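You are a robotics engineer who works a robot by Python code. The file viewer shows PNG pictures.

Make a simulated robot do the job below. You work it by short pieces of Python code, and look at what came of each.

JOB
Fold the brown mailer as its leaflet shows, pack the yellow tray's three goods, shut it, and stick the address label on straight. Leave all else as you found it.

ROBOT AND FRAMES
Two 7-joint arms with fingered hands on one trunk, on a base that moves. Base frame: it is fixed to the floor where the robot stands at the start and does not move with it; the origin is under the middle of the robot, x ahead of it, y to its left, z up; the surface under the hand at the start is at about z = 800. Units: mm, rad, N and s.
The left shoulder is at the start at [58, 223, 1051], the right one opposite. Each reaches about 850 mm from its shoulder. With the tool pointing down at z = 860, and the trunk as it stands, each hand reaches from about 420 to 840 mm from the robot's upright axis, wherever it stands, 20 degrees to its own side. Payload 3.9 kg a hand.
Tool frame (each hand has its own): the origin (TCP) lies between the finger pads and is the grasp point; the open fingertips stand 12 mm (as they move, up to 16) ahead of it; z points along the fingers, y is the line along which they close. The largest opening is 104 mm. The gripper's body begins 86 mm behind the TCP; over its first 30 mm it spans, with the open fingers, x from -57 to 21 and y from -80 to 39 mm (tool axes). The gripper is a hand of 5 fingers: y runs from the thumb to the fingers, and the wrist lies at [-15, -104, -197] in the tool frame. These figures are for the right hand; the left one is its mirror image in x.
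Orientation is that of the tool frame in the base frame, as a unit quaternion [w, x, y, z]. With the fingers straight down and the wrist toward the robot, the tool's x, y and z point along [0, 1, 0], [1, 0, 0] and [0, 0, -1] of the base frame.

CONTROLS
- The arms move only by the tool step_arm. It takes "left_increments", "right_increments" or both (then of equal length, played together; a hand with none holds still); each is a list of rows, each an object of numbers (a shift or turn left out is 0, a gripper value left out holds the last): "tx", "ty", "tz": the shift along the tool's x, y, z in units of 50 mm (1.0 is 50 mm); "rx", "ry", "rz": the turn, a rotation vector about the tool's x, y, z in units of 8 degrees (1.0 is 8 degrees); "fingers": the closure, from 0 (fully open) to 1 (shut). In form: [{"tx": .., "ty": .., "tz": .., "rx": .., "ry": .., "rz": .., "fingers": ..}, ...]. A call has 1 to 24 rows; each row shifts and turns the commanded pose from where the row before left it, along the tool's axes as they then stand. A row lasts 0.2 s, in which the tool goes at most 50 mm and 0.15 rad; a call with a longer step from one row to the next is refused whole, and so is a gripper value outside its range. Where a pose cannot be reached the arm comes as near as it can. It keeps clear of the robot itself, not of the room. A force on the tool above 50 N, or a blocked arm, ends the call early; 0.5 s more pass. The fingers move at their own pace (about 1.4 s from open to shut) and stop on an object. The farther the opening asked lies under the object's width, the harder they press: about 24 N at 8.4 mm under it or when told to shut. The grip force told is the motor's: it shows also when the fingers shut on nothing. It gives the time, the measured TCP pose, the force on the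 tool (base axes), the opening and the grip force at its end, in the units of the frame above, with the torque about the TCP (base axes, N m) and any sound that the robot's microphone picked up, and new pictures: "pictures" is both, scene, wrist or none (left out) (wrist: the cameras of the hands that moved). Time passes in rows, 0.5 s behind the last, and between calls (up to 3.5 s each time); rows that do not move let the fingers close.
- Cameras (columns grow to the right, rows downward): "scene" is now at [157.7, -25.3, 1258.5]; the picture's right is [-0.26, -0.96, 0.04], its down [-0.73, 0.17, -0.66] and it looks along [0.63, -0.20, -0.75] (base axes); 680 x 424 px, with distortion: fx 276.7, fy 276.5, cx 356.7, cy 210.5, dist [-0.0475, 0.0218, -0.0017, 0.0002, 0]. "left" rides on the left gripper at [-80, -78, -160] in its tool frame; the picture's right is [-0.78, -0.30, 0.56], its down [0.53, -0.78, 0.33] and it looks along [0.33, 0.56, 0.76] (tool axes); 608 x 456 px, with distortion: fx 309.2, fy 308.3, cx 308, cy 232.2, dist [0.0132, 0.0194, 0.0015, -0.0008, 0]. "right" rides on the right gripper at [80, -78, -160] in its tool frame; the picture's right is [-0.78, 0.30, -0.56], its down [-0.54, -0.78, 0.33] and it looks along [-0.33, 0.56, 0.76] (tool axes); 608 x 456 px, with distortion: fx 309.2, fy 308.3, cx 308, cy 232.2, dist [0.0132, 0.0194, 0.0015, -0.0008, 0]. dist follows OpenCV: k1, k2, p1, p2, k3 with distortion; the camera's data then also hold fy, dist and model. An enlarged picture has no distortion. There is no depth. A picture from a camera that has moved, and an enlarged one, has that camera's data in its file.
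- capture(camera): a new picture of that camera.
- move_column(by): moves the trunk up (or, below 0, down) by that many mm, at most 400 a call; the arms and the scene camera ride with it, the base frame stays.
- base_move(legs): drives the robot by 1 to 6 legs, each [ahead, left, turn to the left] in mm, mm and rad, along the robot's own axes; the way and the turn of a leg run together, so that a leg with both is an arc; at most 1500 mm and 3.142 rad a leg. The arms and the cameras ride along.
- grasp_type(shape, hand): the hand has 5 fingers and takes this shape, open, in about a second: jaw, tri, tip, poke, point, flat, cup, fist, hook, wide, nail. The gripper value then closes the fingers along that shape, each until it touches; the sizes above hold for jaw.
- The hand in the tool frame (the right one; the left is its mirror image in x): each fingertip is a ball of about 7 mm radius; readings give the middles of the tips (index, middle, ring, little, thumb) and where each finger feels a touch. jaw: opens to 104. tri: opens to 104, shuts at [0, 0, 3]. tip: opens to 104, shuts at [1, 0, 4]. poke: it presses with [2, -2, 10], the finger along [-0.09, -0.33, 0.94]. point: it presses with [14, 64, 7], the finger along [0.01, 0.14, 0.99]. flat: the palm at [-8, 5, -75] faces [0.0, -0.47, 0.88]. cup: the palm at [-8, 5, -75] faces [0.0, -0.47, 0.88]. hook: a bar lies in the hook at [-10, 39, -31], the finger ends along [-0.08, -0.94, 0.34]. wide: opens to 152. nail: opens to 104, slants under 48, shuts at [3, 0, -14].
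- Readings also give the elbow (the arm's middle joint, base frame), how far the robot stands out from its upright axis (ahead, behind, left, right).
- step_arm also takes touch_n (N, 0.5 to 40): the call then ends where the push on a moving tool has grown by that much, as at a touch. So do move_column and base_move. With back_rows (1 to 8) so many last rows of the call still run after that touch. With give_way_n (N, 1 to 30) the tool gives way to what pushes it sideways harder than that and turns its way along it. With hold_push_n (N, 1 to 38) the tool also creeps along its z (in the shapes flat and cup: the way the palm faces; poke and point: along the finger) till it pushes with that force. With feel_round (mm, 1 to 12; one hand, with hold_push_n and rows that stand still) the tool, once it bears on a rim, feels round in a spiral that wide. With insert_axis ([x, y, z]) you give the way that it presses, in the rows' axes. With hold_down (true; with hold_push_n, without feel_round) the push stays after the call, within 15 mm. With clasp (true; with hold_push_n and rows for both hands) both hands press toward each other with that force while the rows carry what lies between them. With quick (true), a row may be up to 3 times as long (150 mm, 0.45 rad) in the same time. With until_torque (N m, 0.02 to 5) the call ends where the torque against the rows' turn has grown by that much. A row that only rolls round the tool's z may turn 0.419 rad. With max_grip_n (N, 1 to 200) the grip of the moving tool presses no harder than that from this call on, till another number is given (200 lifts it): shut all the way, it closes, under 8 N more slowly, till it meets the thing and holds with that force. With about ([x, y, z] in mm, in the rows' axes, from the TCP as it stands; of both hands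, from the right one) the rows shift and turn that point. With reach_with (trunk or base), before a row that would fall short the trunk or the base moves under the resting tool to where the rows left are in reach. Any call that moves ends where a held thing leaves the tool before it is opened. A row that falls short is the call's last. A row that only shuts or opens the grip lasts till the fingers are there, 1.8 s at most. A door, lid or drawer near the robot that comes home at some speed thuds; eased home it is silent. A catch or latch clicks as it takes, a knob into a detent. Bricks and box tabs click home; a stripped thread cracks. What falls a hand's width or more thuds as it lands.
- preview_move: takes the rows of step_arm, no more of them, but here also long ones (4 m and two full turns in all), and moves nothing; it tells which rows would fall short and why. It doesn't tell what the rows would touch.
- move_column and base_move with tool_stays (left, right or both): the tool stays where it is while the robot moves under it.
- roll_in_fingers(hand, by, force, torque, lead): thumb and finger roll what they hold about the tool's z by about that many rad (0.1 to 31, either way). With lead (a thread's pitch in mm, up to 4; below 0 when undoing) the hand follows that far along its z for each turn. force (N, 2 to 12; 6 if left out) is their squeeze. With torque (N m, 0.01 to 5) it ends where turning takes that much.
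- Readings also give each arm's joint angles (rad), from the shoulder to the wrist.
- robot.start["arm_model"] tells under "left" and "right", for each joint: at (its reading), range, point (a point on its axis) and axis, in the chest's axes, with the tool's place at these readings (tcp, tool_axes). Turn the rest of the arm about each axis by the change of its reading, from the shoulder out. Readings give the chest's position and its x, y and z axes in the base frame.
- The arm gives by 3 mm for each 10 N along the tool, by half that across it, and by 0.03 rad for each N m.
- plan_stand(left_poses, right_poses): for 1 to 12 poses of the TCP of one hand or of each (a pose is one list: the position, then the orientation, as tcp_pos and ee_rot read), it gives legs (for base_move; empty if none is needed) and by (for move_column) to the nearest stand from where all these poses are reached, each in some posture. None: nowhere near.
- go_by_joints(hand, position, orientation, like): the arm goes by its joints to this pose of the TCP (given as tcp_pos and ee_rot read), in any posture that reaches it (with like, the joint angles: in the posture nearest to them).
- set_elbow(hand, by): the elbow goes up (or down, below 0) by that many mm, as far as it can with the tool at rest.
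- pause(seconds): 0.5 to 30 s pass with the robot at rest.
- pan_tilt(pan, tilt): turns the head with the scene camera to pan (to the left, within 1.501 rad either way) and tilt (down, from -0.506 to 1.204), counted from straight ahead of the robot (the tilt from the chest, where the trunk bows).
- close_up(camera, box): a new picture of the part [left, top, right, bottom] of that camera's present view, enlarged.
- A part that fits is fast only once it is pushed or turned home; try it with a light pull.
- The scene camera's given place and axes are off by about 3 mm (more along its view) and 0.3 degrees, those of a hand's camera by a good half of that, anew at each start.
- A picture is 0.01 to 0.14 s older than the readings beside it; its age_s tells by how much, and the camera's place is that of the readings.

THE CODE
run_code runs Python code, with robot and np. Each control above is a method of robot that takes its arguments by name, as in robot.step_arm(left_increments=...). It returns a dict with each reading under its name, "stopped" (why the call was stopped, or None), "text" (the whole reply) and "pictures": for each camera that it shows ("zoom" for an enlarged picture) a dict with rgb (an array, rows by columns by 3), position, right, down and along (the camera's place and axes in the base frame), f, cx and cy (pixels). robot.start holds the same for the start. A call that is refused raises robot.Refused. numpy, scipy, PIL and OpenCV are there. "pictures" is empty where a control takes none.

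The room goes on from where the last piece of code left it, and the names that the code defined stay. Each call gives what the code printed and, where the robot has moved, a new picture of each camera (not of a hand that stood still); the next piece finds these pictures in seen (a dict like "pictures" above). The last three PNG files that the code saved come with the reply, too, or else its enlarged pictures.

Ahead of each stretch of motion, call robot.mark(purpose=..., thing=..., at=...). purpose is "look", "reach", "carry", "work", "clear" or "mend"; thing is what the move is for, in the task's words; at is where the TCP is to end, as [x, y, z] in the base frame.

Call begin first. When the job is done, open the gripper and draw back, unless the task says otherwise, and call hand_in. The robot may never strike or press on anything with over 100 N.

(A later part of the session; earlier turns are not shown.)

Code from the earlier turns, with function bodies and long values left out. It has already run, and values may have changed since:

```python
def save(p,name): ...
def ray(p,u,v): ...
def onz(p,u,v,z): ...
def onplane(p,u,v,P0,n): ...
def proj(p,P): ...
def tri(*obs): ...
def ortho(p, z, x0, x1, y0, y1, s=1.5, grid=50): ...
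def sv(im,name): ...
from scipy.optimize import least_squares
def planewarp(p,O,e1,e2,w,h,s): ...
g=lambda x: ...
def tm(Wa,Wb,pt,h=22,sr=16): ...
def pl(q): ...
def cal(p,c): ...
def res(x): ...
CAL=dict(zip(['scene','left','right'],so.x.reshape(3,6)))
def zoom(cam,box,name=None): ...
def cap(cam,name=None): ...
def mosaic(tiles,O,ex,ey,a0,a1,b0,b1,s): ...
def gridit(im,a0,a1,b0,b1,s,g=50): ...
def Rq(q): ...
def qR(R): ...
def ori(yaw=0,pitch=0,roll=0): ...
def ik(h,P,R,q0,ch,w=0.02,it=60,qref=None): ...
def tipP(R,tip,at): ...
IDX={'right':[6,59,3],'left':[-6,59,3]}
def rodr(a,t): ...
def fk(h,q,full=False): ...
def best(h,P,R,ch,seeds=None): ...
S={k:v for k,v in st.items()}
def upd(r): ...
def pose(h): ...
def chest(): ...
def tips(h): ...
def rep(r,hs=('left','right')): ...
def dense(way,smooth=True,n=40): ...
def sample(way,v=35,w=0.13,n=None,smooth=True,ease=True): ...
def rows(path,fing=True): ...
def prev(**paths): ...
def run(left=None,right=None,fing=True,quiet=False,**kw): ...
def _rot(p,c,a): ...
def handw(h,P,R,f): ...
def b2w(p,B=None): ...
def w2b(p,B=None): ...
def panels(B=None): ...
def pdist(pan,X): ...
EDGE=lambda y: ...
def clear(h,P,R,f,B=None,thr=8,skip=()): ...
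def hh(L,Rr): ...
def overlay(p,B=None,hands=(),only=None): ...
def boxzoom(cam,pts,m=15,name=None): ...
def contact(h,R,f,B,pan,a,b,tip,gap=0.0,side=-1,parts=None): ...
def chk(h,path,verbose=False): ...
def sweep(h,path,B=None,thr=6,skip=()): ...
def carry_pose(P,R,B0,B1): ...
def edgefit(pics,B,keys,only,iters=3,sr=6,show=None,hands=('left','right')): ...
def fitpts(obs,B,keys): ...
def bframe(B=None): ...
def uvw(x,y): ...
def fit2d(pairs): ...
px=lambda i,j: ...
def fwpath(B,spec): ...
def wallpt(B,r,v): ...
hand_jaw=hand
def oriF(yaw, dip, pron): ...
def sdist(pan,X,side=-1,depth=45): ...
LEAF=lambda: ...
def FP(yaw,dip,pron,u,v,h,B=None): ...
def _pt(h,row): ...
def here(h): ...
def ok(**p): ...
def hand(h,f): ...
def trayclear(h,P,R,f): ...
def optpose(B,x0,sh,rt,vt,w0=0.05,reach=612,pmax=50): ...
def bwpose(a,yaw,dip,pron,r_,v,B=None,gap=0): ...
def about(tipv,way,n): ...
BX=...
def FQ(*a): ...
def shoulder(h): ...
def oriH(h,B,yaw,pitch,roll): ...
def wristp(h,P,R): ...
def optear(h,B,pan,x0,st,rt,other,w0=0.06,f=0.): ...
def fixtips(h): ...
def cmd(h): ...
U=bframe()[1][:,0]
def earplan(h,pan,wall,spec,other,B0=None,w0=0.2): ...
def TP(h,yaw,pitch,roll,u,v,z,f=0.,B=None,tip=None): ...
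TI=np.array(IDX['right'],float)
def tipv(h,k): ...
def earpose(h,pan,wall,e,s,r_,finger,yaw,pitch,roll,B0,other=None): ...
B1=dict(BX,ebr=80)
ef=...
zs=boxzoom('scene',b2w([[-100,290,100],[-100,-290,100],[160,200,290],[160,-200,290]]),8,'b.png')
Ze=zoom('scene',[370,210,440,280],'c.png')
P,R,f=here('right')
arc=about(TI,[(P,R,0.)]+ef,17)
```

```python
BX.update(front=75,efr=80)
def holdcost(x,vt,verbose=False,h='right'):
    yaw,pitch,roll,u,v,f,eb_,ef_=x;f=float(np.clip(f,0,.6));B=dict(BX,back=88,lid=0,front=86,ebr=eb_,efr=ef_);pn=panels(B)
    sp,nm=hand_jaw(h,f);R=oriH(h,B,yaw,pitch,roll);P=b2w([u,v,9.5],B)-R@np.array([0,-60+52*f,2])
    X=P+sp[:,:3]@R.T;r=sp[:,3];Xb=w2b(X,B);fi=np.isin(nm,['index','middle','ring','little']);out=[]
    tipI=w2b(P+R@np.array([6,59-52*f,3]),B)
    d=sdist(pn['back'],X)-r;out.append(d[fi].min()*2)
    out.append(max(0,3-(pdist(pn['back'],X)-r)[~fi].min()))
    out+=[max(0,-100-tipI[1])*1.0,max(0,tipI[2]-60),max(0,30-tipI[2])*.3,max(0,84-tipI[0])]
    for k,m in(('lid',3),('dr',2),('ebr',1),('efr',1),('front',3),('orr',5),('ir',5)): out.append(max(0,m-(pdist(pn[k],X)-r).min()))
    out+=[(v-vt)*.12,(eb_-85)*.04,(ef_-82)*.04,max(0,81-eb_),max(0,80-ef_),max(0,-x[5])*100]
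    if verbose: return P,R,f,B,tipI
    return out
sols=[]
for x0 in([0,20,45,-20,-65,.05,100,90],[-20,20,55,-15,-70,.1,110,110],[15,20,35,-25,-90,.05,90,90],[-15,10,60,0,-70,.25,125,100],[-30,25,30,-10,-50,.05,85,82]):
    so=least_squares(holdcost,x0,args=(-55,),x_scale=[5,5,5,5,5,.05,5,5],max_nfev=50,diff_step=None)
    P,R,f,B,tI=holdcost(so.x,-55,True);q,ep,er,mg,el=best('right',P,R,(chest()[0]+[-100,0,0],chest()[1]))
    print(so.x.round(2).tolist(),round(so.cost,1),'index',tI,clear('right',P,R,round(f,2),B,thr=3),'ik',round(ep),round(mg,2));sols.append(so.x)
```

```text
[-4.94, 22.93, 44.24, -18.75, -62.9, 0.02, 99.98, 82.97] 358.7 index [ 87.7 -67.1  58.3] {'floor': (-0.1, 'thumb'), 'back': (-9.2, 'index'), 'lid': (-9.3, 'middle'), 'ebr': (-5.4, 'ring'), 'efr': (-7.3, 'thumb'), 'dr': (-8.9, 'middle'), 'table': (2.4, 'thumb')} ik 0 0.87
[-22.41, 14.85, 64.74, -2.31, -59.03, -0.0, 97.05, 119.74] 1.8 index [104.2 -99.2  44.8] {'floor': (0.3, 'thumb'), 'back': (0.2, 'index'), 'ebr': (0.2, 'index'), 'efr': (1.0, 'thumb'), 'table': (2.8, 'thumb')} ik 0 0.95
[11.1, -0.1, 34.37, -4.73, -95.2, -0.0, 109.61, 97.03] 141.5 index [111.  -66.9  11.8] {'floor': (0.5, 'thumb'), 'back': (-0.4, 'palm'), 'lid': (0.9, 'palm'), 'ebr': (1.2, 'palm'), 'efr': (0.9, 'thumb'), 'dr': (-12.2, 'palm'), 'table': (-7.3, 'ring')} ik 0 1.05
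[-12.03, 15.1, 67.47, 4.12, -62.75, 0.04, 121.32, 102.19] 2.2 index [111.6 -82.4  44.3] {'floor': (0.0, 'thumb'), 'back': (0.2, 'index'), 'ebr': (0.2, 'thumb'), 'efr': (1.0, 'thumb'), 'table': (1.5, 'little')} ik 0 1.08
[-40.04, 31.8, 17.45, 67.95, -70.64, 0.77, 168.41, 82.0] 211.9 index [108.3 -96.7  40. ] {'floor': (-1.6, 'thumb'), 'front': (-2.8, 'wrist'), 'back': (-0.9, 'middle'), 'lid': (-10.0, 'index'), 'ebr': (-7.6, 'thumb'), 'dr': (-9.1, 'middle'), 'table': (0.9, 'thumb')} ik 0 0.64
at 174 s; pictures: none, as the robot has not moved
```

```python
FING=['index','middle','ring','little']
def sidepose(h,B,pan,s,u,yaw,pitch,roll,f=0.,thumb=None,gap=0,parts=FING,verbose=True,finger='index'):
    R=oriH(h,B,yaw,pitch,roll);pn=panels(B);o,ea,eb,n,_=pn[pan];U=bframe(B)[1][:,0];tip=tipv(h,finger)-[0,52*f,0]
    names=['ol','sl','il'] if h=='left' else ['orr','sr','ir'];names=names if pan==names[0] else names[1:]
    d=50.
    for it in range(60):
        P=o+ea*s+U*u-n*d-R@tip;X,r,nm=handw(h,P,R,f);m=np.isin(nm,parts)
        dd=np.min([pdist(pn[k],X[m]) for k in names],0)-r[m];e=dd.min()-gap;d-=e*.8;e2=0
        if thumb is not None and it>12:
            t=nm=='thumb';e2=(sdist(pn['front'],X[t])-r[t]).min()-thumb;u+=np.clip(e2,-5,5)*.7
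        if abs(e)<.05 and abs(e2)<.1 and (thumb is None or it>12):break
    if verbose: print([round(B[k]) for k in(['ol','sl','il'] if h=='left' else ['orr','sr','ir'])],nm[m][dd.argmin()],'idx',w2b(P+R@(tipv(h,'index')-[0,52*f,0]),B),'thumb',w2b(P+R@[0,-60+52*f,2],B),clear(h,P,R,f,B,thr=4))
    return (P,R,f)
def SB(h,o,t,B=None,**k):
    B=dict(B or BX,**k);a,b,c=('ol','sl','il') if h=='left' else('orr','sr','ir');B[a]=o;B[b]=min(90,t*.6);B[c]=t-B[b];return B
BW=dict(BX,efl=88,ebl=88,efr=80,ebr=81)
A=[sidepose('left',SB('left',o,0,BW),'ol',s,u,y,p,0) for o,s,u,y,p in[(0,58,-62,5,58),(15,58,-62,5,58),(35,58,-56,5,56),(60,58,-42,6,53),(80,60,-28,8,50),(90,64,-20,8,48)]]
Bq=[sidepose('left',SB('left',90,t,BW,front=fr),'il',s,u,y,p,0,thumb=th) for t,s,u,y,p,fr,th in[(0,45,-14,8,45,75,None),(20,50,-12,8,43,77,None),(40,52,0,10,38,84,0),(65,53,10,12,30,89,0),(90,54,20,16,20,89,0),(110,55,20,22,12,89,0),(128,56,20,24,6,89,0)]]
Cq=[sidepose('left',SB('left',90,t,BW,front=85,back=88),'il',s,u,y,p,0,f=f) for t,s,u,y,p,f in[(132,56,0,35,0,0),(136,56,-14,55,-4,0),(140,56,-17,80,-4,0.1),(160,54,-17,88,-2,0.5),(178,52,-17,90,0,0.85)]]
RHo=oriH('right',BX,80,1,0);PHo=b2w([2,-45,14.5]);print('holder',clear('right',PHo,RHo,.45,dict(BW,back=75),thr=12),[hh(p,(PHo,RHo,.45))[0] for p in A+Bq])
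BE=dict(BX,ebl=-2,efl=-8)
ebL=[earpose('left','ebl','back',*a,BE) for a in[(-2,57,34,'index',92,8,8),(30,56,33,'index',89,10,0),(65,55,33,'index',86,10,0),(95,55,33,'index',78,8,0),(120,55,34,'index',58,7,-2),(140,55,35,'index',42,7,-4)]]
efL=[earpose('left','efl','front',*a,dict(BE,ebl=80)) for a in[(-8,52,44,'little',78,14,0),(20,48,45,'little',78,13,0),(50,46,30,'ring',79,11,0),(85,52,33,'index',83,8,0),(115,55,34,'index',89,5,0),(140,55,35,'index',94,5,0)]]
Rl=oriH('right',BX,5,5,62);lidp=[(b2w([u,-98,100])-Rl@TI,Rl,0.) for u in(160,88)]
for back,up in[(0,0),(50,0),(50,50),(75,0),(75,40)]:
    ch=(chest()[0]+[-back,0,up],chest()[1]);o=[]
    for h,ps in[('left',[ebL[0],efL[0],A[0],A[3],Bq[0],Bq[3],Bq[5],Cq[0],Cq[-1]]),('right',[(PHo,RHo,0)]+lidp)]:
        for P,R,f in ps: q,ep,er,mg,el=best(h,P,R,ch);o.append(f'{mg:.2f}' if ep<2 else f'X{ep:.0f}')
    print(back,up,o)
```

```text
[0, 0, 0] middle idx [-62.  176.  -26.9] thumb [-125.1  187.5 -127.2] {'ol': (0.0, 'middle'), 'sl': (2.0, 'middle'), 'il': (2.4, 'middle'), 'table': (2.4, 'middle')}
[15, 0, 0] middle idx [-62.  179.2  -3.2] thumb [-125.1  190.7 -103.6] {'ol': (0.7, 'middle'), 'sl': (0.0, 'middle'), 'il': (0.0, 'middle'), 'table': (2.5, 'middle')}
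[35, 0, 0] index idx [-56.  176.5  18.6] thumb [-122.6  188.4  -79.5] {'ol': (0.0, 'index'), 'sl': (3.3, 'index'), 'il': (2.3, 'middle')}
[60, 0, 0] index idx [-42.  161.8  42.7] thumb [-113.4  175.3  -51.8] {'ol': (0.0, 'index'), 'sl': (0.0, 'index'), 'il': (1.6, 'index')}
[80, 0, 0] index idx [-28.  138.9  58.2] thumb [-103.7  155.6  -32.3] {'ol': (0.6, 'index'), 'sl': (0.0, 'index'), 'il': (0.1, 'index')}
[90, 0, 0] index idx [-20. 126.  65.] thumb [-98.8 143.1 -22.8] {'efl': (0.0, 'index'), 'ol': (0.0, 'index'), 'sl': (0.2, 'index'), 'il': (0.5, 'index')}
[90, 0, 0] index idx [-14. 126. 126.] thumb [-97.2 143.8  42.6] {'il': (0.0, 'index')}
[90, 12, 8] index idx [-12.  107.1 130.6] thumb [-98.  125.2  50.2] {'il': (0.0, 'index')}
[90, 24, 16] index idx [  1.5  88.1 125.4] thumb [-90.4 110.4  52.9] {'front': (0.0, 'thumb'), 'efl': (1.3, 'thumb'), 'il': (0.0, 'index')}
[90, 39, 26] index idx [ 13.1  69.3 109.2] thumb [-86.9  96.7  50.6] {'front': (0.1, 'thumb'), 'il': (0.0, 'index')}
[90, 54, 36] middle idx [15.8 58.7 87.3] thumb [-90.4  95.4  47.5] {'front': (-0.0, 'thumb'), 'il': (0.0, 'middle')}
[90, 66, 44] ring idx [12.4 55.  73.2] thumb [-93.4 104.2  49.4] {'front': (-0.0, 'thumb'), 'il': (0.0, 'ring')}
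[90, 77, 51] ring idx [ 9.8 52.4 60.8] thumb [-96.  106.1  49.4] {'front': (-0.0, 'thumb'), 'il': (0.0, 'ring')}
[90, 79, 53] ring idx [-0.  53.9 56.1] thumb [-94.  127.1  57.1] {'front': (-3.3, 'thumb'), 'efl': (-2.6, 'thumb'), 'ol': (-1.1, 'thumb'), 'sl': (2.4, 'thumb'), 'il': (0.0, 'ring')}
[90, 82, 54] ring idx [-14.   58.8  48.6] thumb [-77.1 159.4  57.9] {'il': (0.0, 'ring')}
[90, 84, 56] middle idx [-17.   67.1  39.3] thumb [-29.9 174.8  47.9] {'il': (0.0, 'middle')}
[90, 90, 70] middle idx [-17.   84.6  26.8] thumb [-13.3 151.7  30.2] {'il': (0.0, 'middle')}
[90, 90, 88] little idx [-17.  100.1  22.9] thumb [-11.  130.7  23.9] {'il': (0.0, 'little')}
holder {'floor': (1.7, 'middle'), 'table': (4.2, 'middle')} [183, 181, 173, 153, 127, 113, 129, 112, 92, 67, 49, 40, 33]
-2 index 23.1 [115.8 171.7  16.5] {'ebl': (0.0, 'index'), 'table': (-6.4, 'thumb')} 575
30 index 17.4 [ 79.9 172.7  36.3] {'ebl': (0.0, 'index')} 503
65 index 10.6 [ 53.2 148.3  52.1] {'ebl': (0.0, 'index')} 460
95 index 9.3 [ 47.4 119.9  58.7] {'ebl': (0.0, 'index')} 420
120 index 9.7 [53.  96.4 59. ] {'ebl': (0.0, 'index')} 359
140 index 9.8 [62.9 79.7 54.7] {'ebl': (0.0, 'index')} 332
-8 little 14.5 [-155.2  147.7   17. ] {'efl': (0.0, 'little')} 297
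20 little 9.0 [-122.5  146.8   25.7] {'efl': (0.0, 'little')} 309
50 little 13.7 [-89.8 149.5  32.4] {'efl': (0.0, 'little')} 327
85 middle 10.5 [-35.5 130.5  45.7] {'efl': (0.0, 'middle')} 367
115 index 9.9 [-35.2 101.2  49.7] {'efl': (0.0, 'index')} 376
140 index 10.1 [-47.6  79.9  48.4] {'efl': (0.0, 'index')} 379
0 0 ['0.83', '0.21', '0.67', '0.48', '0.12', '0.11', '0.14', '0.20', '0.62', '0.74', '0.95', '0.69']
50 0 ['0.47', '0.33', '0.75', '0.53', '0.20', '0.22', '0.27', '0.36', '0.82', '0.95', '0.97', '0.87']
50 50 ['X8', '0.46', '0.68', '0.72', '0.35', '0.35', '0.38', '0.44', '0.92', '0.99', '0.94', '0.94']
75 0 ['X13', '0.40', '0.80', '0.56', '0.25', '0.29', '0.35', '0.44', '0.93', '0.98', '0.97', '0.95']
75 40 ['X24', '0.50', '0.70', '0.71', '0.36', '0.38', '0.43', '0.51', '1.00', '0.95', '0.90', '0.95']
at 174 s; pictures: none, as the robot has not moved
```

```python
def neigh(h,P,R,f):
    X,r,nm=handw(h,P,R,f);o=[]
    for lo,hi in[([395,353,790.],[610,700,814.]),([615,385,790.],[900,900,858.])]:
        d=np.linalg.norm(np.maximum(np.maximum(np.array(lo)-X,X-np.array(hi)),0),axis=1)-r;o.append((round(float(d.min())),str(nm[d.argmin()])))
    return min(o)
RHo=oriH('right',BX,80,1,0);PHo=b2w([2,-47,14.5])
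P,R,f=here('right')
wr=[(P,R,0.),TP('right',92,2,0,-32,-92,72),TP('right',88,0,0,-22,-80,108,0.15),(b2w([0,-78,112]),oriH('right',BX,82,1,0),0.45),(b2w([2,-50,90]),RHo,0.45),(PHo+[0,0,9],RHo,0.45)]
P,R,f=here('left')
wl=[(P,R,0.),(P+[2,8,55],R,0.),(b2w([-65,50,108]),oriH('left',BX,25,3,0),0.),TP('left',60,2,0,15,150,112),TP('left',80,0,0,60,212,95),TP('left',86,-2,3,95,214,62)]
n=18;a=sample(wl,n=n);b=sample(wr,n=n)
chk('left',a);chk('right',b);sweep('left',a[1:],dict(BX,efr=80),thr=10);sweep('right',b[3:],dict(BX,efr=80),thr=10);print([hh(x,y)[0] for x,y in zip(a,b)],min(neigh('left',*x) for x in a),ok(left=a,right=b))
```

```text
left margin (np.float64(0.07), 8, [1.39, 0.85, -1.72, 2.44, 0.6, -1.17, 1.2]) bad [] end [1.28, 0.96, -1.47, 1.44, 1.99, -1.11, -1.12]
right margin (np.float64(0.61), 6, [1.19, 0.98, -1.31, 1.9, 1.79, -1.09, -0.82]) bad [] end [1.02, 0.72, -1.35, 1.79, 1.45, -0.9, -0.55]
left near {'floor': (-0.5, 'middle', 0), 'front': (-3.1, 'thumb', 0), 'table': (2.0, 'middle', 0)}
right near {}
[44, 47, 55, 60, 66, 75, 84, 94, 105, 115, 124, 133, 141, 154, 173, 190, 199, 204, 206] (46, 'thumb') True
at 178 s; pictures: scene, right
```

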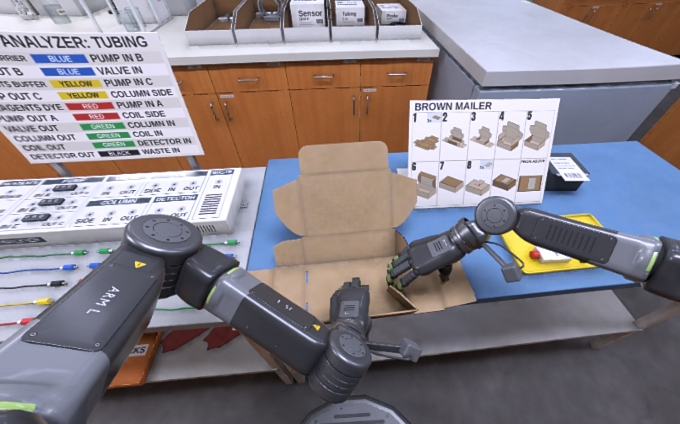

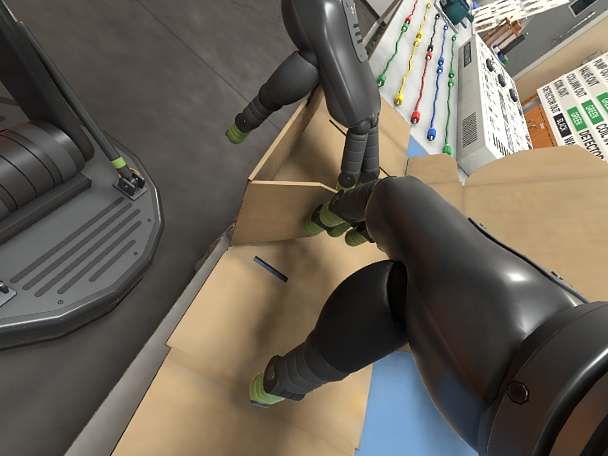

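```python
n=20;b=sample(wr,n=n,ease=False);a=sample(wl,n=n-5);a=[a[0]]*5+a
print([hh(x,y)[0] for x,y in zip(a,b)])
b1=sample(wr[:3],n=5,ease=False)+sample(wr[2:],n=15)[1:]
print([hh(x,y)[0] for x,y in zip(a,b1)])
if ok(left=a,right=b1):
    robot.mark(purpose='reach',thing='floor and left back ear of the brown mailer',at=list(PHo))
    r=run(left=a,right=b1)
    zs=boxzoom('scene',b2w([[-100,290,100],[-100,-290,100],[160,200,200],[160,-200,200]]),8);sv(overlay(zs,BX),'a.png')
    zl=cap('left');sv(overlay(zl,BX),'b.png')
```

```text
[44, 53, 60, 65, 68, 71, 67, 59, 51, 51, 57, 69, 84, 97, 112, 133, 158, 181, 197, 203, 206]
[44, 54, 62, 67, 71, 71, 63, 50, 41, 44, 51, 64, 77, 91, 109, 133, 157, 182, 197, 204, 206]
t 185.4 stopped: None
left [519.8 343.6 867.3] F [-0.3, 0.2, 0.5] M [0.01, -0.02, 0.0] w 96.0 q [1.62, 0.95, -1.99, 1.47, 2.28, -0.92, -1.25]
right [449.6  15.  823.7] F [0.5, -0.3, 0.7] M [0.0, -0.02, 0.02] w 56.9 q [1.18, 0.75, -1.57, 1.82, 1.52, -0.77, -0.52]
  | left joints allow a turn about the tool's z of: [2.094, -0.524]
  | right joints allow a turn about the tool's z of: [2.094, -2.793]
at 186 s; pictures: scene, right, left, a.png, b.png
```

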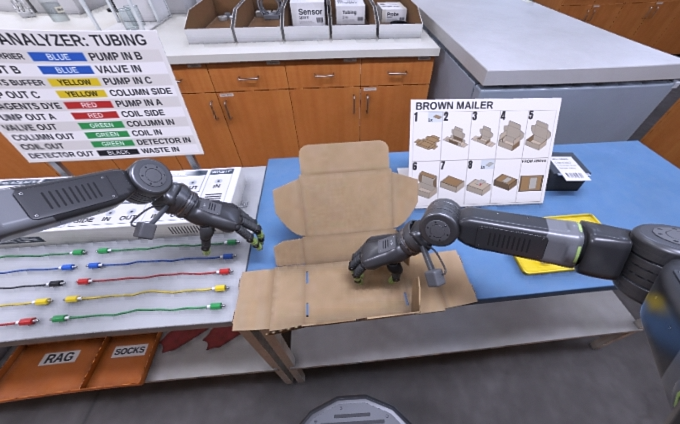

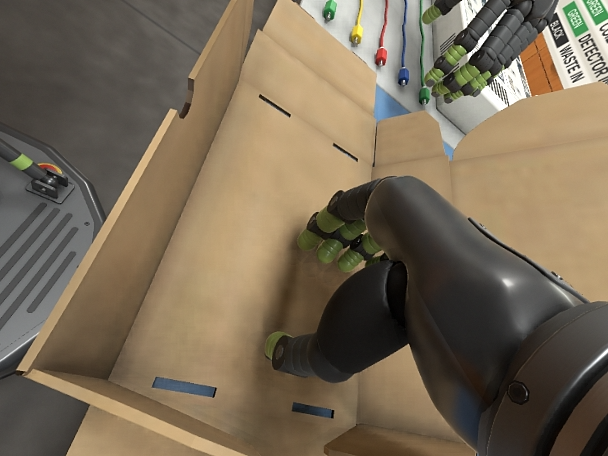

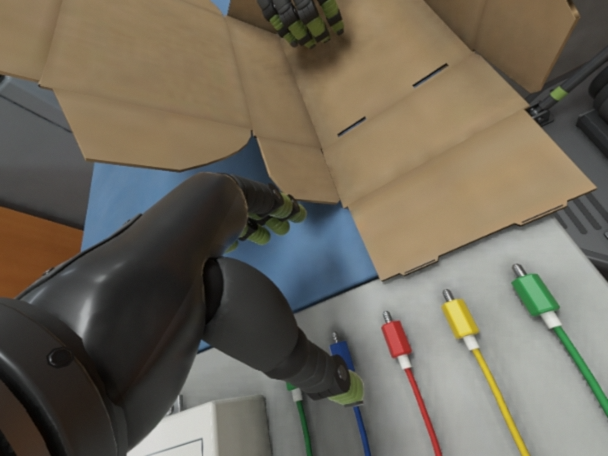

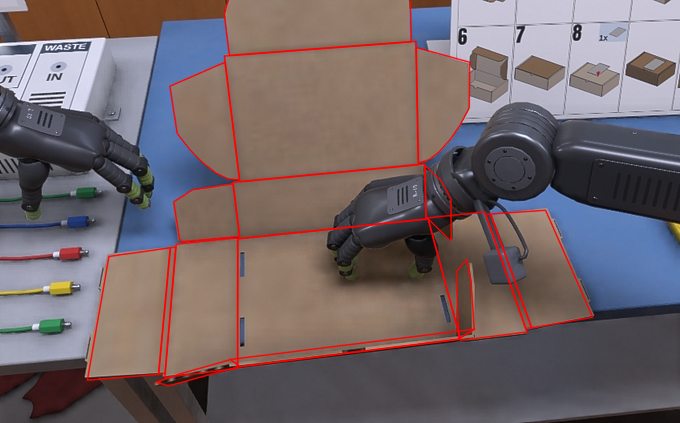

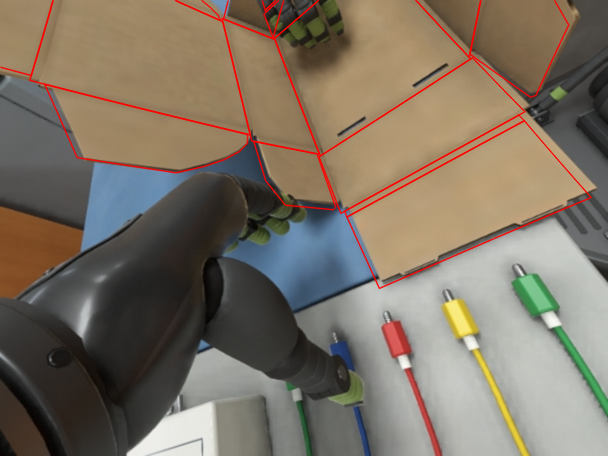

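```python
BX.update(front=72,efr=80)
robot.mark(purpose='reach',thing='floor of the brown mailer',at=list(PHo))
r=upd(robot.base_move(legs=[[-45,0,0]],tool_stays='both'));rep(r)
P,R,f=here('right')
r=run(right=sample([(P,R,f),(PHo+[0,0,-2],RHo,f)],n=4,ease=False),fing=False,hold_push_n=22,hold_down=True);print(w2b(tips('right')))
Rh=(*pose('right'),.45)
BE=dict(BX,ebl=-2,efl=-8)
ebL=[earpose('left','ebl','back',*a,BE) for a in[(-2,56,50,'index',90,-4,6),(15,56,46,'index',89,0,2),(35,55,40,'index',88,4,0),(65,55,34,'index',85,8,0),(95,54,32,'index',77,8,0),(118,54,32,'index',60,7,-2),(136,54,33,'index',45,7,-4)]]
print([neigh('left',*p) for p in ebL],[hh(p,Rh) for p in ebL])
```

```text
t 188.3 stopped: None
left [520.7 342.3 867.2] F [-0.3, 0.3, 1.0] M [0.03, 0.0, -0.01] w 96.0 q [1.58, 0.82, -1.95, 1.24, 2.35, -1.0, -1.33]
right [449.7  15.  824.5] F [0.3, 0.3, -0.8] M [0.01, -0.01, 0.01] w 56.9 q [1.19, 0.67, -1.52, 1.64, 1.63, -0.83, -0.66]
t 190.3 stopped: None
left [516.9 342.9 867.9] F [-0.6, 0.4, -0.3] M [-0.01, -0.01, -0.01] w 96.0 q [1.58, 0.82, -1.95, 1.23, 2.36, -1.0, -1.33]
right [451.4  18.8 814.5] F [-3.3, -2.7, 28.6] M [-0.55, 0.25, -0.02] w 58.8 q [1.18, 0.64, -1.52, 1.6, 1.62, -0.82, -0.68]
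  | right_still pressing with: 22
  | right_touch: [[9.7, 37.4, 12.4], [-8.8, 34.4, 11.2], -, -, [5.0, -43.7, 10.8]]
  | right joints allow a turn about the tool's z of: [3.316, -2.443]
[[  3.1  -8.3  10.3]
 [ 20.5 -11.   11. ]
 [ 36.1 -14.4  14.1]
 [ 51.  -15.   26.4]
 [ -5.5 -83.2  10.5]]
-2 index 18.0 [119.9 170.8  32.8] {'ebl': (0.0, 'index')} 587
15 index 18.1 [100.7 174.3  40.2] {'ebl': (0.0, 'index')} 555
35 index 16.7 [ 78.8 170.2  44.7] {'ebl': (0.0, 'index')} 527
65 index 11.0 [ 53.9 148.7  52.8] {'ebl': (0.0, 'index')} 494
95 index 9.3 [ 47.7 120.1  57.3] {'ebl': (0.0, 'index')} 459
118 index 9.7 [51.9 98.7 57.1] {'ebl': (0.0, 'index')} 405
136 index 9.9 [60.1 83.5 54. ] {'ebl': (0.0, 'index')} 374
[(21, 'thumb'), (20, 'thumb'), (17, 'thumb'), (24, 'thumb'), (50, 'thumb'), (82, 'thumb'), (114, 'thumb')] [(173, 'index', 'ring'), (169, 'index', 'middle'), (157, 'index', 'middle'), (129, 'index', 'middle'), (100, 'index', 'middle'), (81, 'index', 'middle'), (71, 'index', 'middle')]
at 190 s; pictures: scene, right
```

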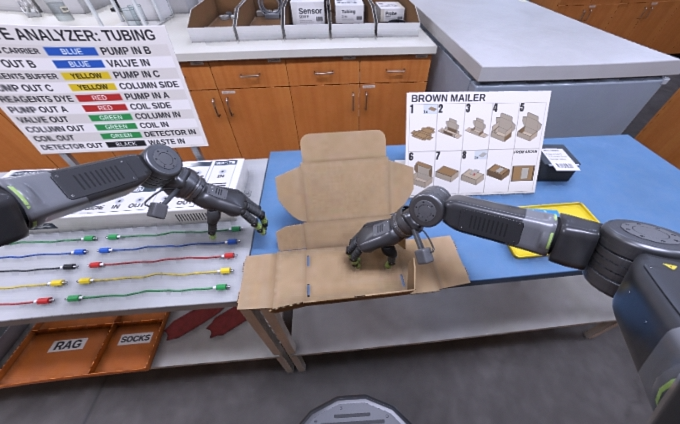

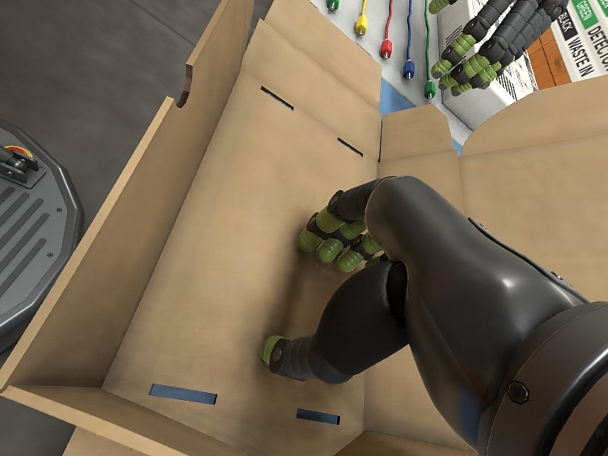

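```python
TL=np.array(IDX['left'],float)
B1=dict(BX,ebl=80,efl=-8)
efL=[earpose('left','efl','front',*a,B1) for a in[(-8,52,44,'little',78,12,0),(20,48,45,'little',78,11,0),(50,46,30,'ring',79,10,0),(85,52,33,'index',83,8,0),(115,55,34,'index',89,5,0),(136,55,35,'index',93,5,0)]]
P,R,f=here('left')
w1=[(P,R,0.),TP('left',89,-4,5,124,203,44),TP('left',90,-4,6,131,176,35)]+ebL
b1=about(TL,w1[:3],4)+about(TL,w1[2:],16)[1:]
w2=[ebL[-1],TP('left',54,7,-3,42,115,56),TP('left',64,8,-2,8,168,50),TP('left',74,9,0,-70,211,46),TP('left',78,11,0,-154,207,33),TP('left',78,12,0,-172,180,27),(efL[0][0]-U*9,efL[0][1],0.)]
b2=about(TL,w2,14)
chk('left',b1+b2+efL);sweep('left',b1[:4],BE,thr=6);sweep('left',b2[4:],B1,thr=8);print(min(neigh('left',*p) for p in b1+b2+efL),min(hh(p,Rh) for p in b1+b2+efL))
if ok(left=b1):
    robot.mark(purpose='work',thing='left back ear of the brown mailer',at=list(b1[-1][0]))
    r=run(left=b1,pictures='both');pk=cal(r['pictures']['right'],CAL['right']);sv(overlay(pk,dict(BX,ebl=136)),'a.png')
    if ok(left=b2) and not r['stopped']:
        robot.mark(purpose='reach',thing='left front ear of the brown mailer',at=list(b2[-1][0]))
        r=run(left=b2)
        zr=cap('right');sv(overlay(zr,B1),'b.png')
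        zs=boxzoom('scene',b2w([[-100,290,100],[-100,-290,100],[200,200,290],[200,-200,290]]),8);sv(overlay(zs,B1),'c.png')
```

```text
-8 little 15.7 [-158.4  148.2   14.7] {'efl': (0.0, 'little')} 319
20 little 9.2 [-125.2  147.6   25.4] {'efl': (0.0, 'little')} 334
50 little 14.4 [-92.1 150.1  33.3] {'efl': (0.0, 'little')} 357
85 middle 10.5 [-37.9 130.5  47.8] {'efl': (0.0, 'middle')} 403
115 index 9.9 [-37.8 101.2  51.8] {'efl': (0.0, 'index')} 413
136 index 10.2 [-47.6  83.   50.7] {'efl': (0.0, 'index')} 416
left margin (np.float64(0.26), 34, [0.6, 1.43, -1.34, 2.26, 1.69, -0.36, -0.93]) bad [] end [0.96, 0.88, -1.22, 1.83, 1.67, -0.97, -0.83]
left near {}
left near {}
(17, 'thumb') (67, 'ring', 'middle')
t 200.0 stopped: None
left [456.6 193.5 851.8] F [-0.6, 0.4, 0.8] M [-0.04, -0.01, 0.02] w 96.8 q [0.63, 0.74, -0.88, 2.01, 0.67, -1.04, 0.28]
right [451.7  18.6 814.6] F [-0.6, -0.9, 20.4] M [-0.46, 0.09, -0.05] w 57.3 q [1.17, 0.65, -1.52, 1.59, 1.62, -0.82, -0.69]
  | left_touch: [-, [7.1, 66.3, 3.6], -, -, -]
  | right_still pressing with: 22
  | right_touch: [-, [-7.9, 33.5, 12.0], -, -, [5.1, -44.2, 11.3]]
  | left joints allow a turn about the tool's z of: [3.491, -1.745]
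Traceback (most recent call last):
  File "code98", line 12, in <module>
    r=run(left=b1,pictures='both');pk=cal(r['pictures']['right'],CAL['right']);sv(overlay(pk,dict(BX,ebl=136)),'a.png')
                                          ~~~~~~~~~~~~~^^^^^^^^^
KeyError: 'right'
at 200 s; pictures: scene, left
```

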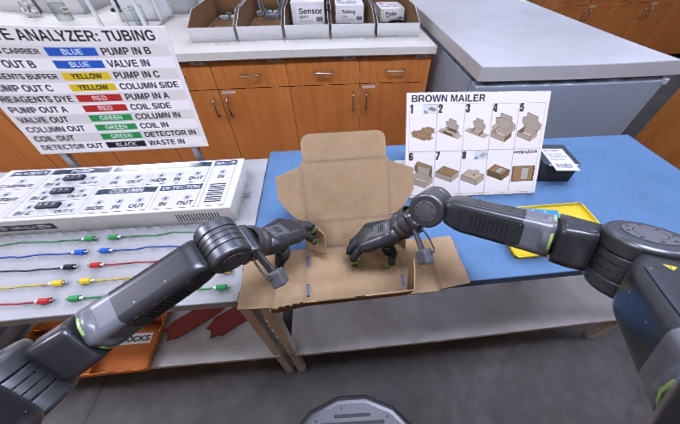

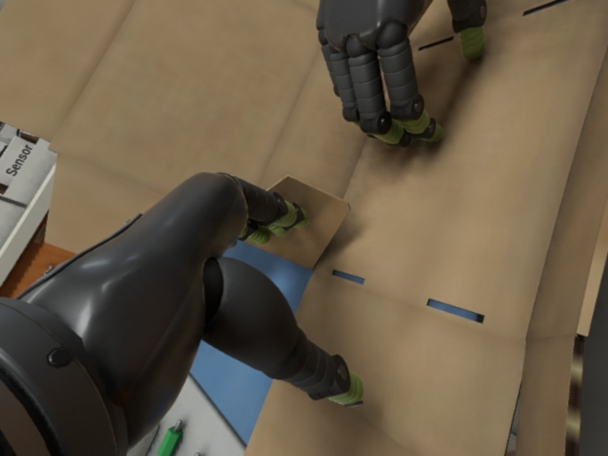

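```python
zl=cap('left')
fitpts([(zl,'ebl',71.5,-55,0,290,177),(zl,'ebl',70,-4.5,0,350,206)],dict(BX,ebl=136),['back','ebl'])
b2=about(TL,[here('left')]+w2[1:],14)
if ok(left=b2):
    robot.mark(purpose='reach',thing='left front ear of the brown mailer',at=list(b2[-1][0]))
    r=run(left=b2)
    zr=cap('right');sv(overlay(zr,B1),'b.png')
    zs=boxzoom('scene',b2w([[-100,290,100],[-100,-290,100],[200,200,290],[200,-200,290]]),8);sv(overlay(zs,B1),'c.png')
```

```text
{'back': np.float64(59.1), 'ebl': np.float64(140.2)} res mm [-0.2 -0.8  0.1  0.6]
t 205.0 stopped: None
left [256.5 256.1 805.3] F [-0.2, 0.3, -0.6] M [-0.01, 0.01, 0.01] w 96.9 q [0.23, 1.31, -0.93, 2.24, 1.48, -0.47, -0.76]
right [451.6  19.1 814.4] F [-2.3, -0.6, 21.8] M [-0.45, 0.2, -0.09] w 57.7 q [1.17, 0.64, -1.52, 1.59, 1.63, -0.82, -0.69]
  | right_still pressing with: 22
  | right_touch: [[10.2, 37.2, 11.7], [-6.8, 33.1, 12.1], -, -, [4.6, -43.9, 10.5]]
  | left joints allow a turn about the tool's z of: [4.014, 0.0]
at 206 s; pictures: scene, left, b.png, c.png
```

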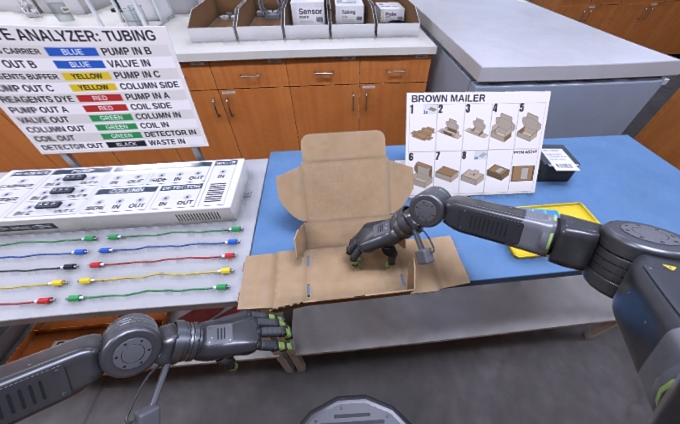

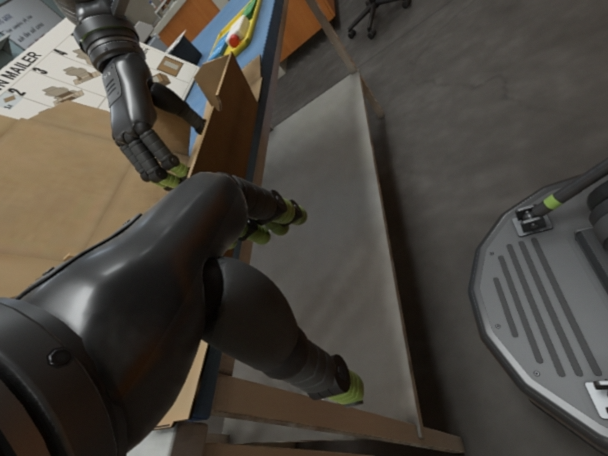

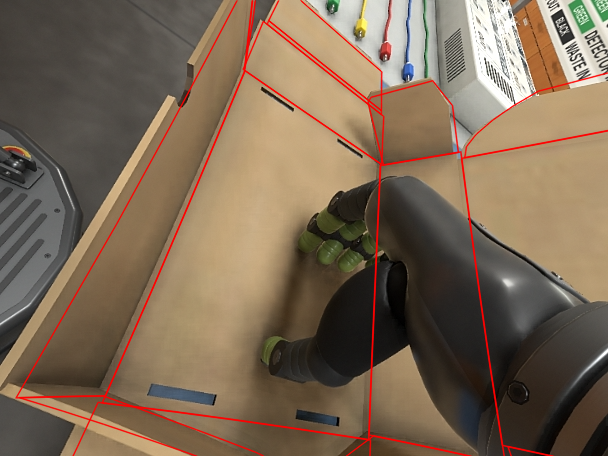

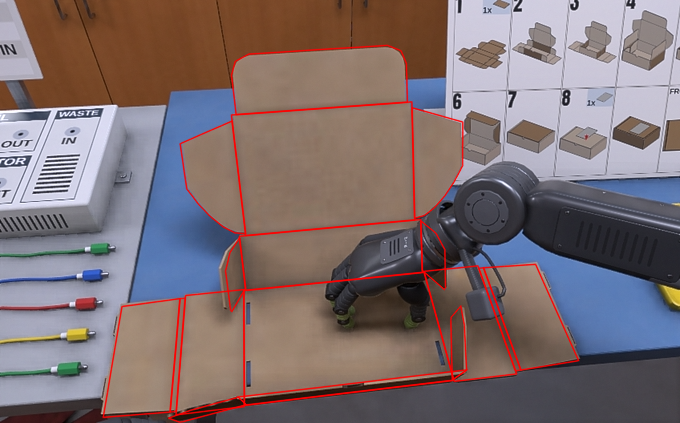

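```python
BX.update(ebl=75,front=71,back=58)
B1=dict(BX,efl=-8)
efL=[earpose('left','efl','front',*a,B1) for a in[(-8,52,44,'little',78,12,0),(20,48,45,'little',78,11,0),(50,46,30,'ring',79,10,0),(85,52,33,'index',83,8,0),(115,55,33,'index',89,5,0),(140,55,34,'index',93,5,0)]]
b1=about(TL,[here('left')]+efL,18)
BW=dict(BX,efl=78,front=66)
A0=sidepose('left',SB('left',0,0,BW),'ol',54,-66,5,58,0,gap=4)
w2=[efL[-1],TP('left',88,6,0,-36,108,52),TP('left',80,8,0,-48,160,48),TP('left',55,18,0,-95,185,36),TP('left',25,42,0,-122,182,0),TP('left',8,56,0,-100,174,-30),A0]
b2=about(TL,w2,20)
chk('left',b1+b2);sweep('left',b2[3:],BW,thr=10);print(min(neigh('left',*p) for p in b1+b2),min(hh(p,Rh) for p in b1+b2),ok(left=b1))
print(robot.preview_move(left_increments=rows([b1[0],b1[9],b1[-1]]+b2[1:],False))['text'].split('\n')[0])
```

```text
-8 little 16.1 [-159.3  148.2   13.9] {'efl': (0.0, 'little')} 318
20 little 9.4 [-126.2  147.6   25.3] {'efl': (0.0, 'little')} 333
50 little 14.5 [-92.8 150.2  33.6] {'efl': (0.0, 'little')} 356
85 middle 10.5 [-38.7 130.5  48.4] {'efl': (0.0, 'middle')} 401
115 index 9.9 [-38.3 101.3  51.5] {'efl': (0.0, 'index')} 412
140 index 10.2 [-50.6  79.9  49.4] {'efl': (0.0, 'index')} 413
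[0, 0, 0] middle idx [-66.  172.  -29.4] thumb [-129.1  183.5 -129.8] {}
left margin (np.float64(0.24), 29, [-0.57, 1.12, -0.25, 2.27, 0.37, -0.17, 0.29]) bad [] end [-0.56, -0.03, -0.13, 1.63, 0.12, 0.61, -0.21]
left near {'ol': (4.0, 'middle', 17), 'sl': (6.5, 'middle', 17), 'il': (8.0, 'middle', 17), 'table': (6.3, 'middle', 17)}
(33, 'thumb') (65, 'ring', 'index') True
every row is in reach
at 209 s; pictures: scene
```

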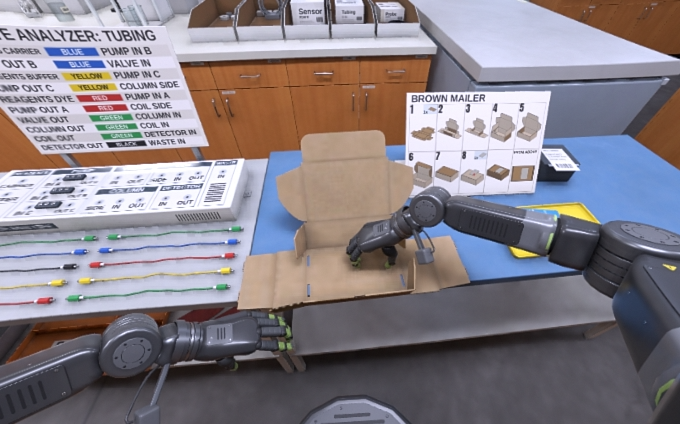

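```python
robot.mark(purpose='work',thing='left front ear of the brown mailer',at=list(b1[-1][0]))
r=run(left=b1,pictures='wrist');pk=cal(r['pictures']['left'],CAL['left']);sv(overlay(pk,dict(BX,efl=140)),'a.png')
b2=about(TL,[here('left')]+w2[1:],20)
if not r['stopped'] and ok(left=b2):
    robot.mark(purpose='reach',thing='left side wall of the brown mailer',at=list(b2[-1][0]))
    r=run(left=b2);print(w2b(tips('left')),S['left_elbow'])
    zr=cap('right');sv(overlay(zr,BW),'b.png')
    zs=boxzoom('scene',b2w([[-130,290,0],[-100,-200,100],[120,200,100],[120,-200,100]]),8);sv(overlay(zs,BW),'c.png')
```

```text
t 212.9 stopped: None
left [393.8 198.  846.8] F [0.3, 1.8, 0.3] M [0.01, 0.02, 0.02] w 96.5 q [0.77, 0.82, -0.97, 1.85, 1.55, -1.1, -0.81]
right [451.8  19.  814.4] F [-1.5, -2.3, 22.1] M [-0.43, 0.18, -0.03] w 57.7 q [1.17, 0.64, -1.52, 1.59, 1.63, -0.82, -0.69]
  | left_touch: [[-10.5, 65.7, 7.8], -, -, -, -]
  | right_still pressing with: 22
  | right_touch: [[10.6, 37.1, 11.6], [-7.7, 33.6, 12.8], -, -, [4.4, -44.1, 10.9]]
  | left joints allow a turn about the tool's z of: [2.793, -2.094]
t 218.5 stopped: None
left [333.1 235.  722.1] F [-0.5, -0.1, -0.2] M [0.01, 0.03, -0.04] w 96.2 q [-0.55, -0.02, -0.13, 1.64, 0.12, 0.61, -0.2]
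right [451.6  18.5 814.4] F [-0.4, -1.1, 21.3] M [-0.48, 0.13, -0.05] w 57.9 q [1.17, 0.64, -1.52, 1.59, 1.63, -0.82, -0.7]
  | right_still pressing with: 22
  | right_touch: [[10.2, 36.6, 12.2], [-6.8, 35.3, 11.7], -, -, [5.3, -43.9, 9.9]]
  | left joints allow a turn about the tool's z of: [4.712, -0.175]
[[ -66.7  169.9  -30. ]
 [ -63.4  187.4  -30.4]
 [ -64.4  205.3  -27.4]
 [ -80.8  220.9  -19.8]
 [-129.3  182.4 -128.9]] [-140.4, 292.4, 902.7]
at 219 s; pictures: scene, left, a.png, b.png, c.png
```

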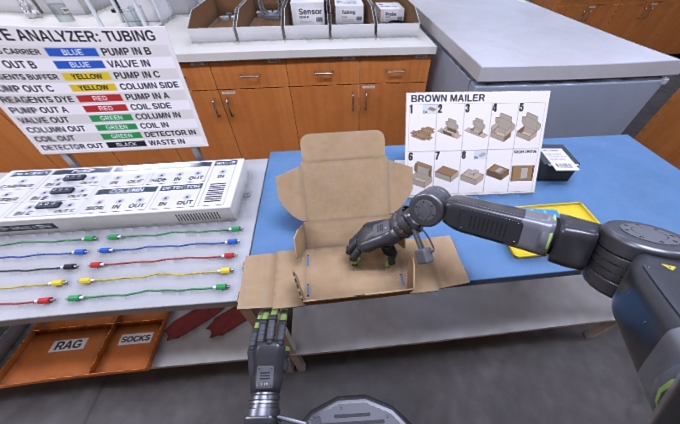

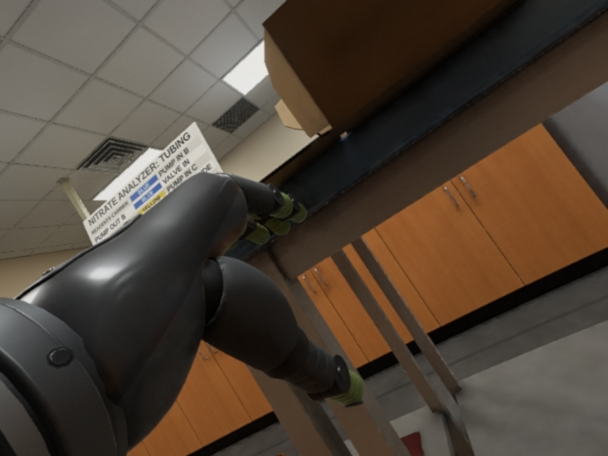

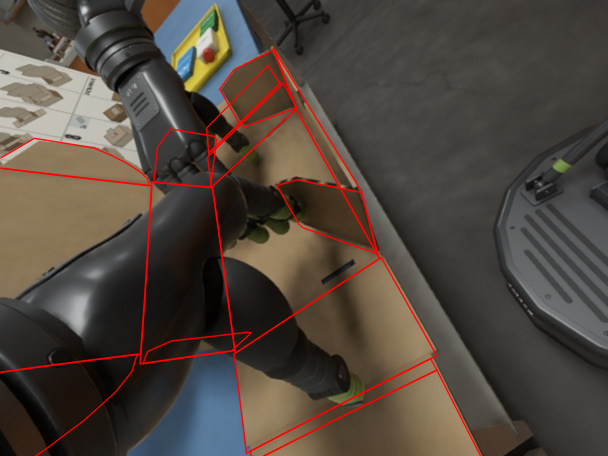

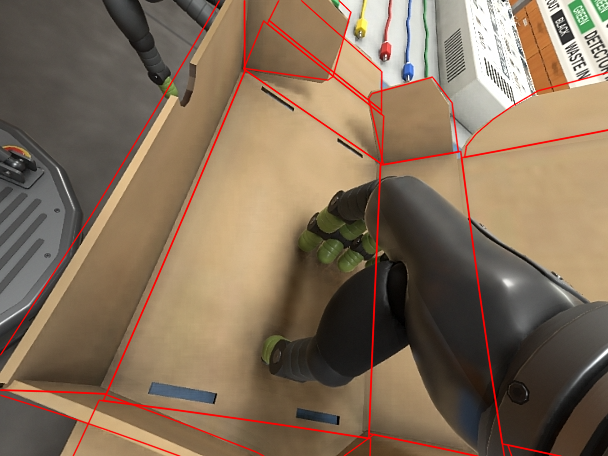

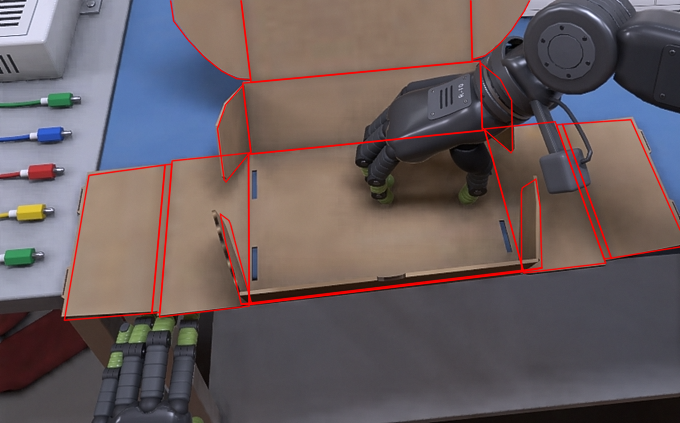

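```python
import inspect
p=cap('scene','s0.png')
```

```text
at 221 s; pictures: s0.png
```

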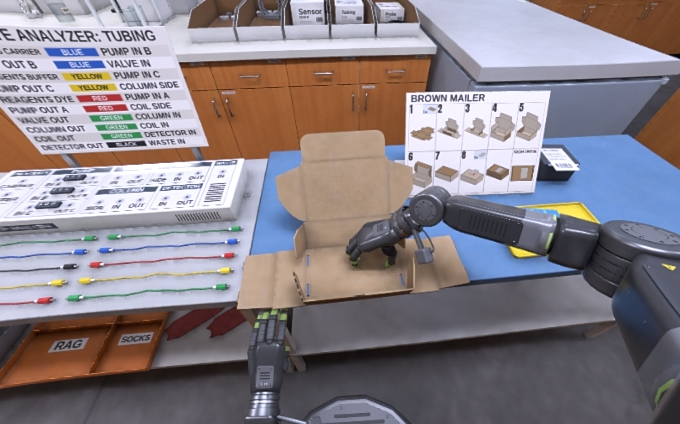

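```python
BX['efl']=76;BX['front']=70
z=zoom('scene',[225,195,385,330],'z0.png')
sv(overlay(z,BX),'z0o.png')
print(z['rgb'].shape)
pl_=cap('left','l0.png')
```

```text
(423, 680, 3)
at 224 s; pictures: z0.png, z0o.png, l0.png
```

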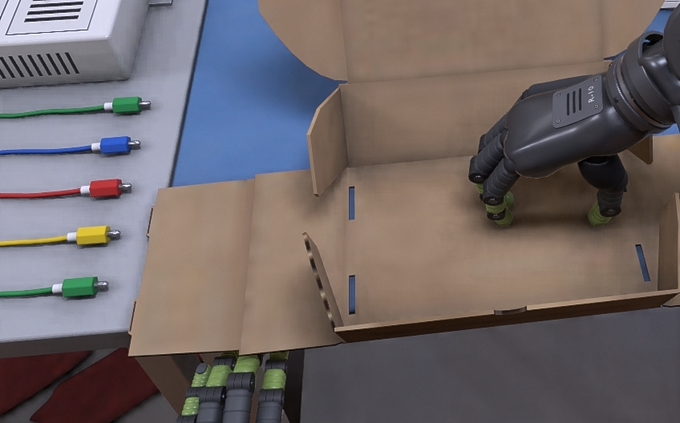

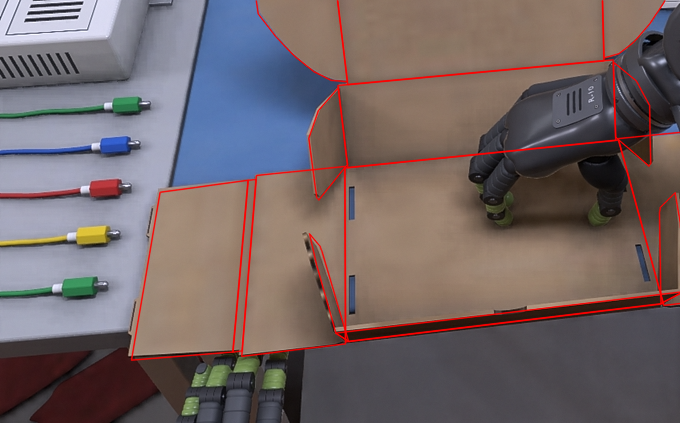

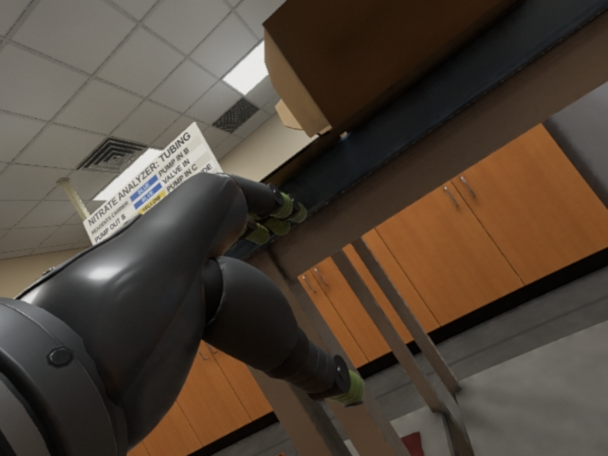

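```python
BX['front']=73;BX['efl']=77
BW=dict(BX)
A=[sidepose('left',SB('left',o,0,BW),'ol',s,u,yaw,pitch,0) for (o,s,u,yaw,pitch) in [(0,56,-66,5,58),(15,57,-66,5,58),(35,58,-58,5,56),(60,58,-42,6,53),(80,60,-28,8,50),(90,64,-20,8,48)]]
Bq=[sidepose('left',SB('left',90,t,BW,front=fr),'il',s,u,y,p,0,thumb=th) for (t,s,u,y,p,fr,th) in [(0,45,-14,8,45,75,None),(20,50,-12,8,43,77,None),(40,52,0,10,38,84,0),(65,53,10,12,30,89,0),(90,54,20,16,20,89,0),(110,55,20,22,12,89,0),(128,56,20,24,6,89,0)]]
H=here('left');print(H[0],w2b(H[0]))
for p in A+Bq: print(p[0].round(), neigh('left',*p), hh(p,here('right')))
pa=sample([H]+A+Bq[:4],v=22,w=.1);print(len(pa));chk('left',pa);ok(left=pa)
```

```text
[0, 0, 0] middle idx [-66.  174.  -24.2] thumb [-129.1  185.5 -124.6] {'ol': (0.0, 'middle'), 'sl': (2.4, 'middle'), 'il': (3.7, 'middle')}
[15, 0, 0] middle idx [-66.  177.6  -1.3] thumb [-129.1  189.2 -101.7] {'ol': (0.0, 'middle'), 'sl': (0.8, 'middle'), 'il': (0.9, 'middle')}
[35, 0, 0] index idx [-58.  176.3  18.9] thumb [-124.6  188.1  -79.2] {'ol': (0.0, 'index'), 'sl': (3.9, 'index'), 'il': (3.2, 'middle')}
[60, 0, 0] index idx [-42.  161.8  42.7] thumb [-113.4  175.3  -51.8] {'ol': (0.0, 'index'), 'sl': (0.0, 'index'), 'il': (1.6, 'index')}
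[80, 0, 0] index idx [-28.  138.9  58.2] thumb [-103.7  155.6  -32.3] {'efl': (-0.0, 'index'), 'ol': (0.6, 'index'), 'sl': (0.0, 'index'), 'il': (0.1, 'index')}
[90, 0, 0] index idx [-20. 126.  65.] thumb [-98.8 143.1 -22.8] {'efl': (-7.2, 'index'), 'ol': (0.0, 'index'), 'sl': (0.2, 'index'), 'il': (0.5, 'index')}
[90, 0, 0] index idx [-14. 126. 126.] thumb [-97.2 143.8  42.6] {'il': (0.0, 'index')}
[90, 12, 8] index idx [-12.  107.1 130.6] thumb [-98.  125.2  50.2] {'il': (0.0, 'index')}
[90, 24, 16] index idx [  1.5  88.1 125.4] thumb [-90.4 110.4  52.9] {'front': (0.0, 'thumb'), 'efl': (1.3, 'thumb'), 'il': (0.0, 'index')}
[90, 39, 26] index idx [ 13.1  69.3 109.2] thumb [-86.9  96.7  50.6] {'front': (0.1, 'thumb'), 'il': (0.0, 'index')}
[90, 54, 36] middle idx [15.8 58.7 87.3] thumb [-90.4  95.4  47.5] {'front': (-0.0, 'thumb'), 'il': (0.0, 'middle')}
[90, 66, 44] ring idx [12.4 55.  73.2] thumb [-93.4 104.2  49.4] {'front': (-0.0, 'thumb'), 'il': (0.0, 'ring')}
[90, 77, 51] ring idx [ 9.8 52.4 60.8] thumb [-96.  106.1  49.4] {'front': (-0.0, 'thumb'), 'il': (0.0, 'ring')}
[332.6 236.5 722.4] [-99.1 181.2 -78.1]
[332. 238. 728.] (79, 'little') (180, 'index', 'index')
[332. 242. 751.] (76, 'little') (180, 'index', 'index')
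[339. 241. 772.] (74, 'little') (174, 'index', 'index')
[353. 229. 798.] (87, 'little') (155, 'index', 'middle')
[367. 208. 815.] (111, 'little') (130, 'index', 'middle')
[374. 196. 824.] (125, 'little') (117, 'index', 'middle')
[378. 197. 887.] (160, 'thumb') (135, 'index', 'index')
[380. 178. 893.] (178, 'thumb') (118, 'index', 'palm')
[392. 162. 892.] (190, 'thumb') (98, 'index', 'palm')
[402. 146. 883.] (197, 'little') (74, 'index', 'middle')
[402. 140. 870.] (196, 'little') (55, 'index', 'middle')
[400. 142. 864.] (195, 'little') (46, 'index', 'middle')
[397. 142. 858.] (194, 'little') (39, 'index', 'middle')
15
left margin (np.float64(0.12), 11, [-0.52, -0.28, -0.26, 2.33, -0.2, -0.44, -0.18]) bad [] end [-0.22, -0.08, -0.43, 2.3, -0.39, -0.94, 0.18]
at 233 s; pictures: scene
```

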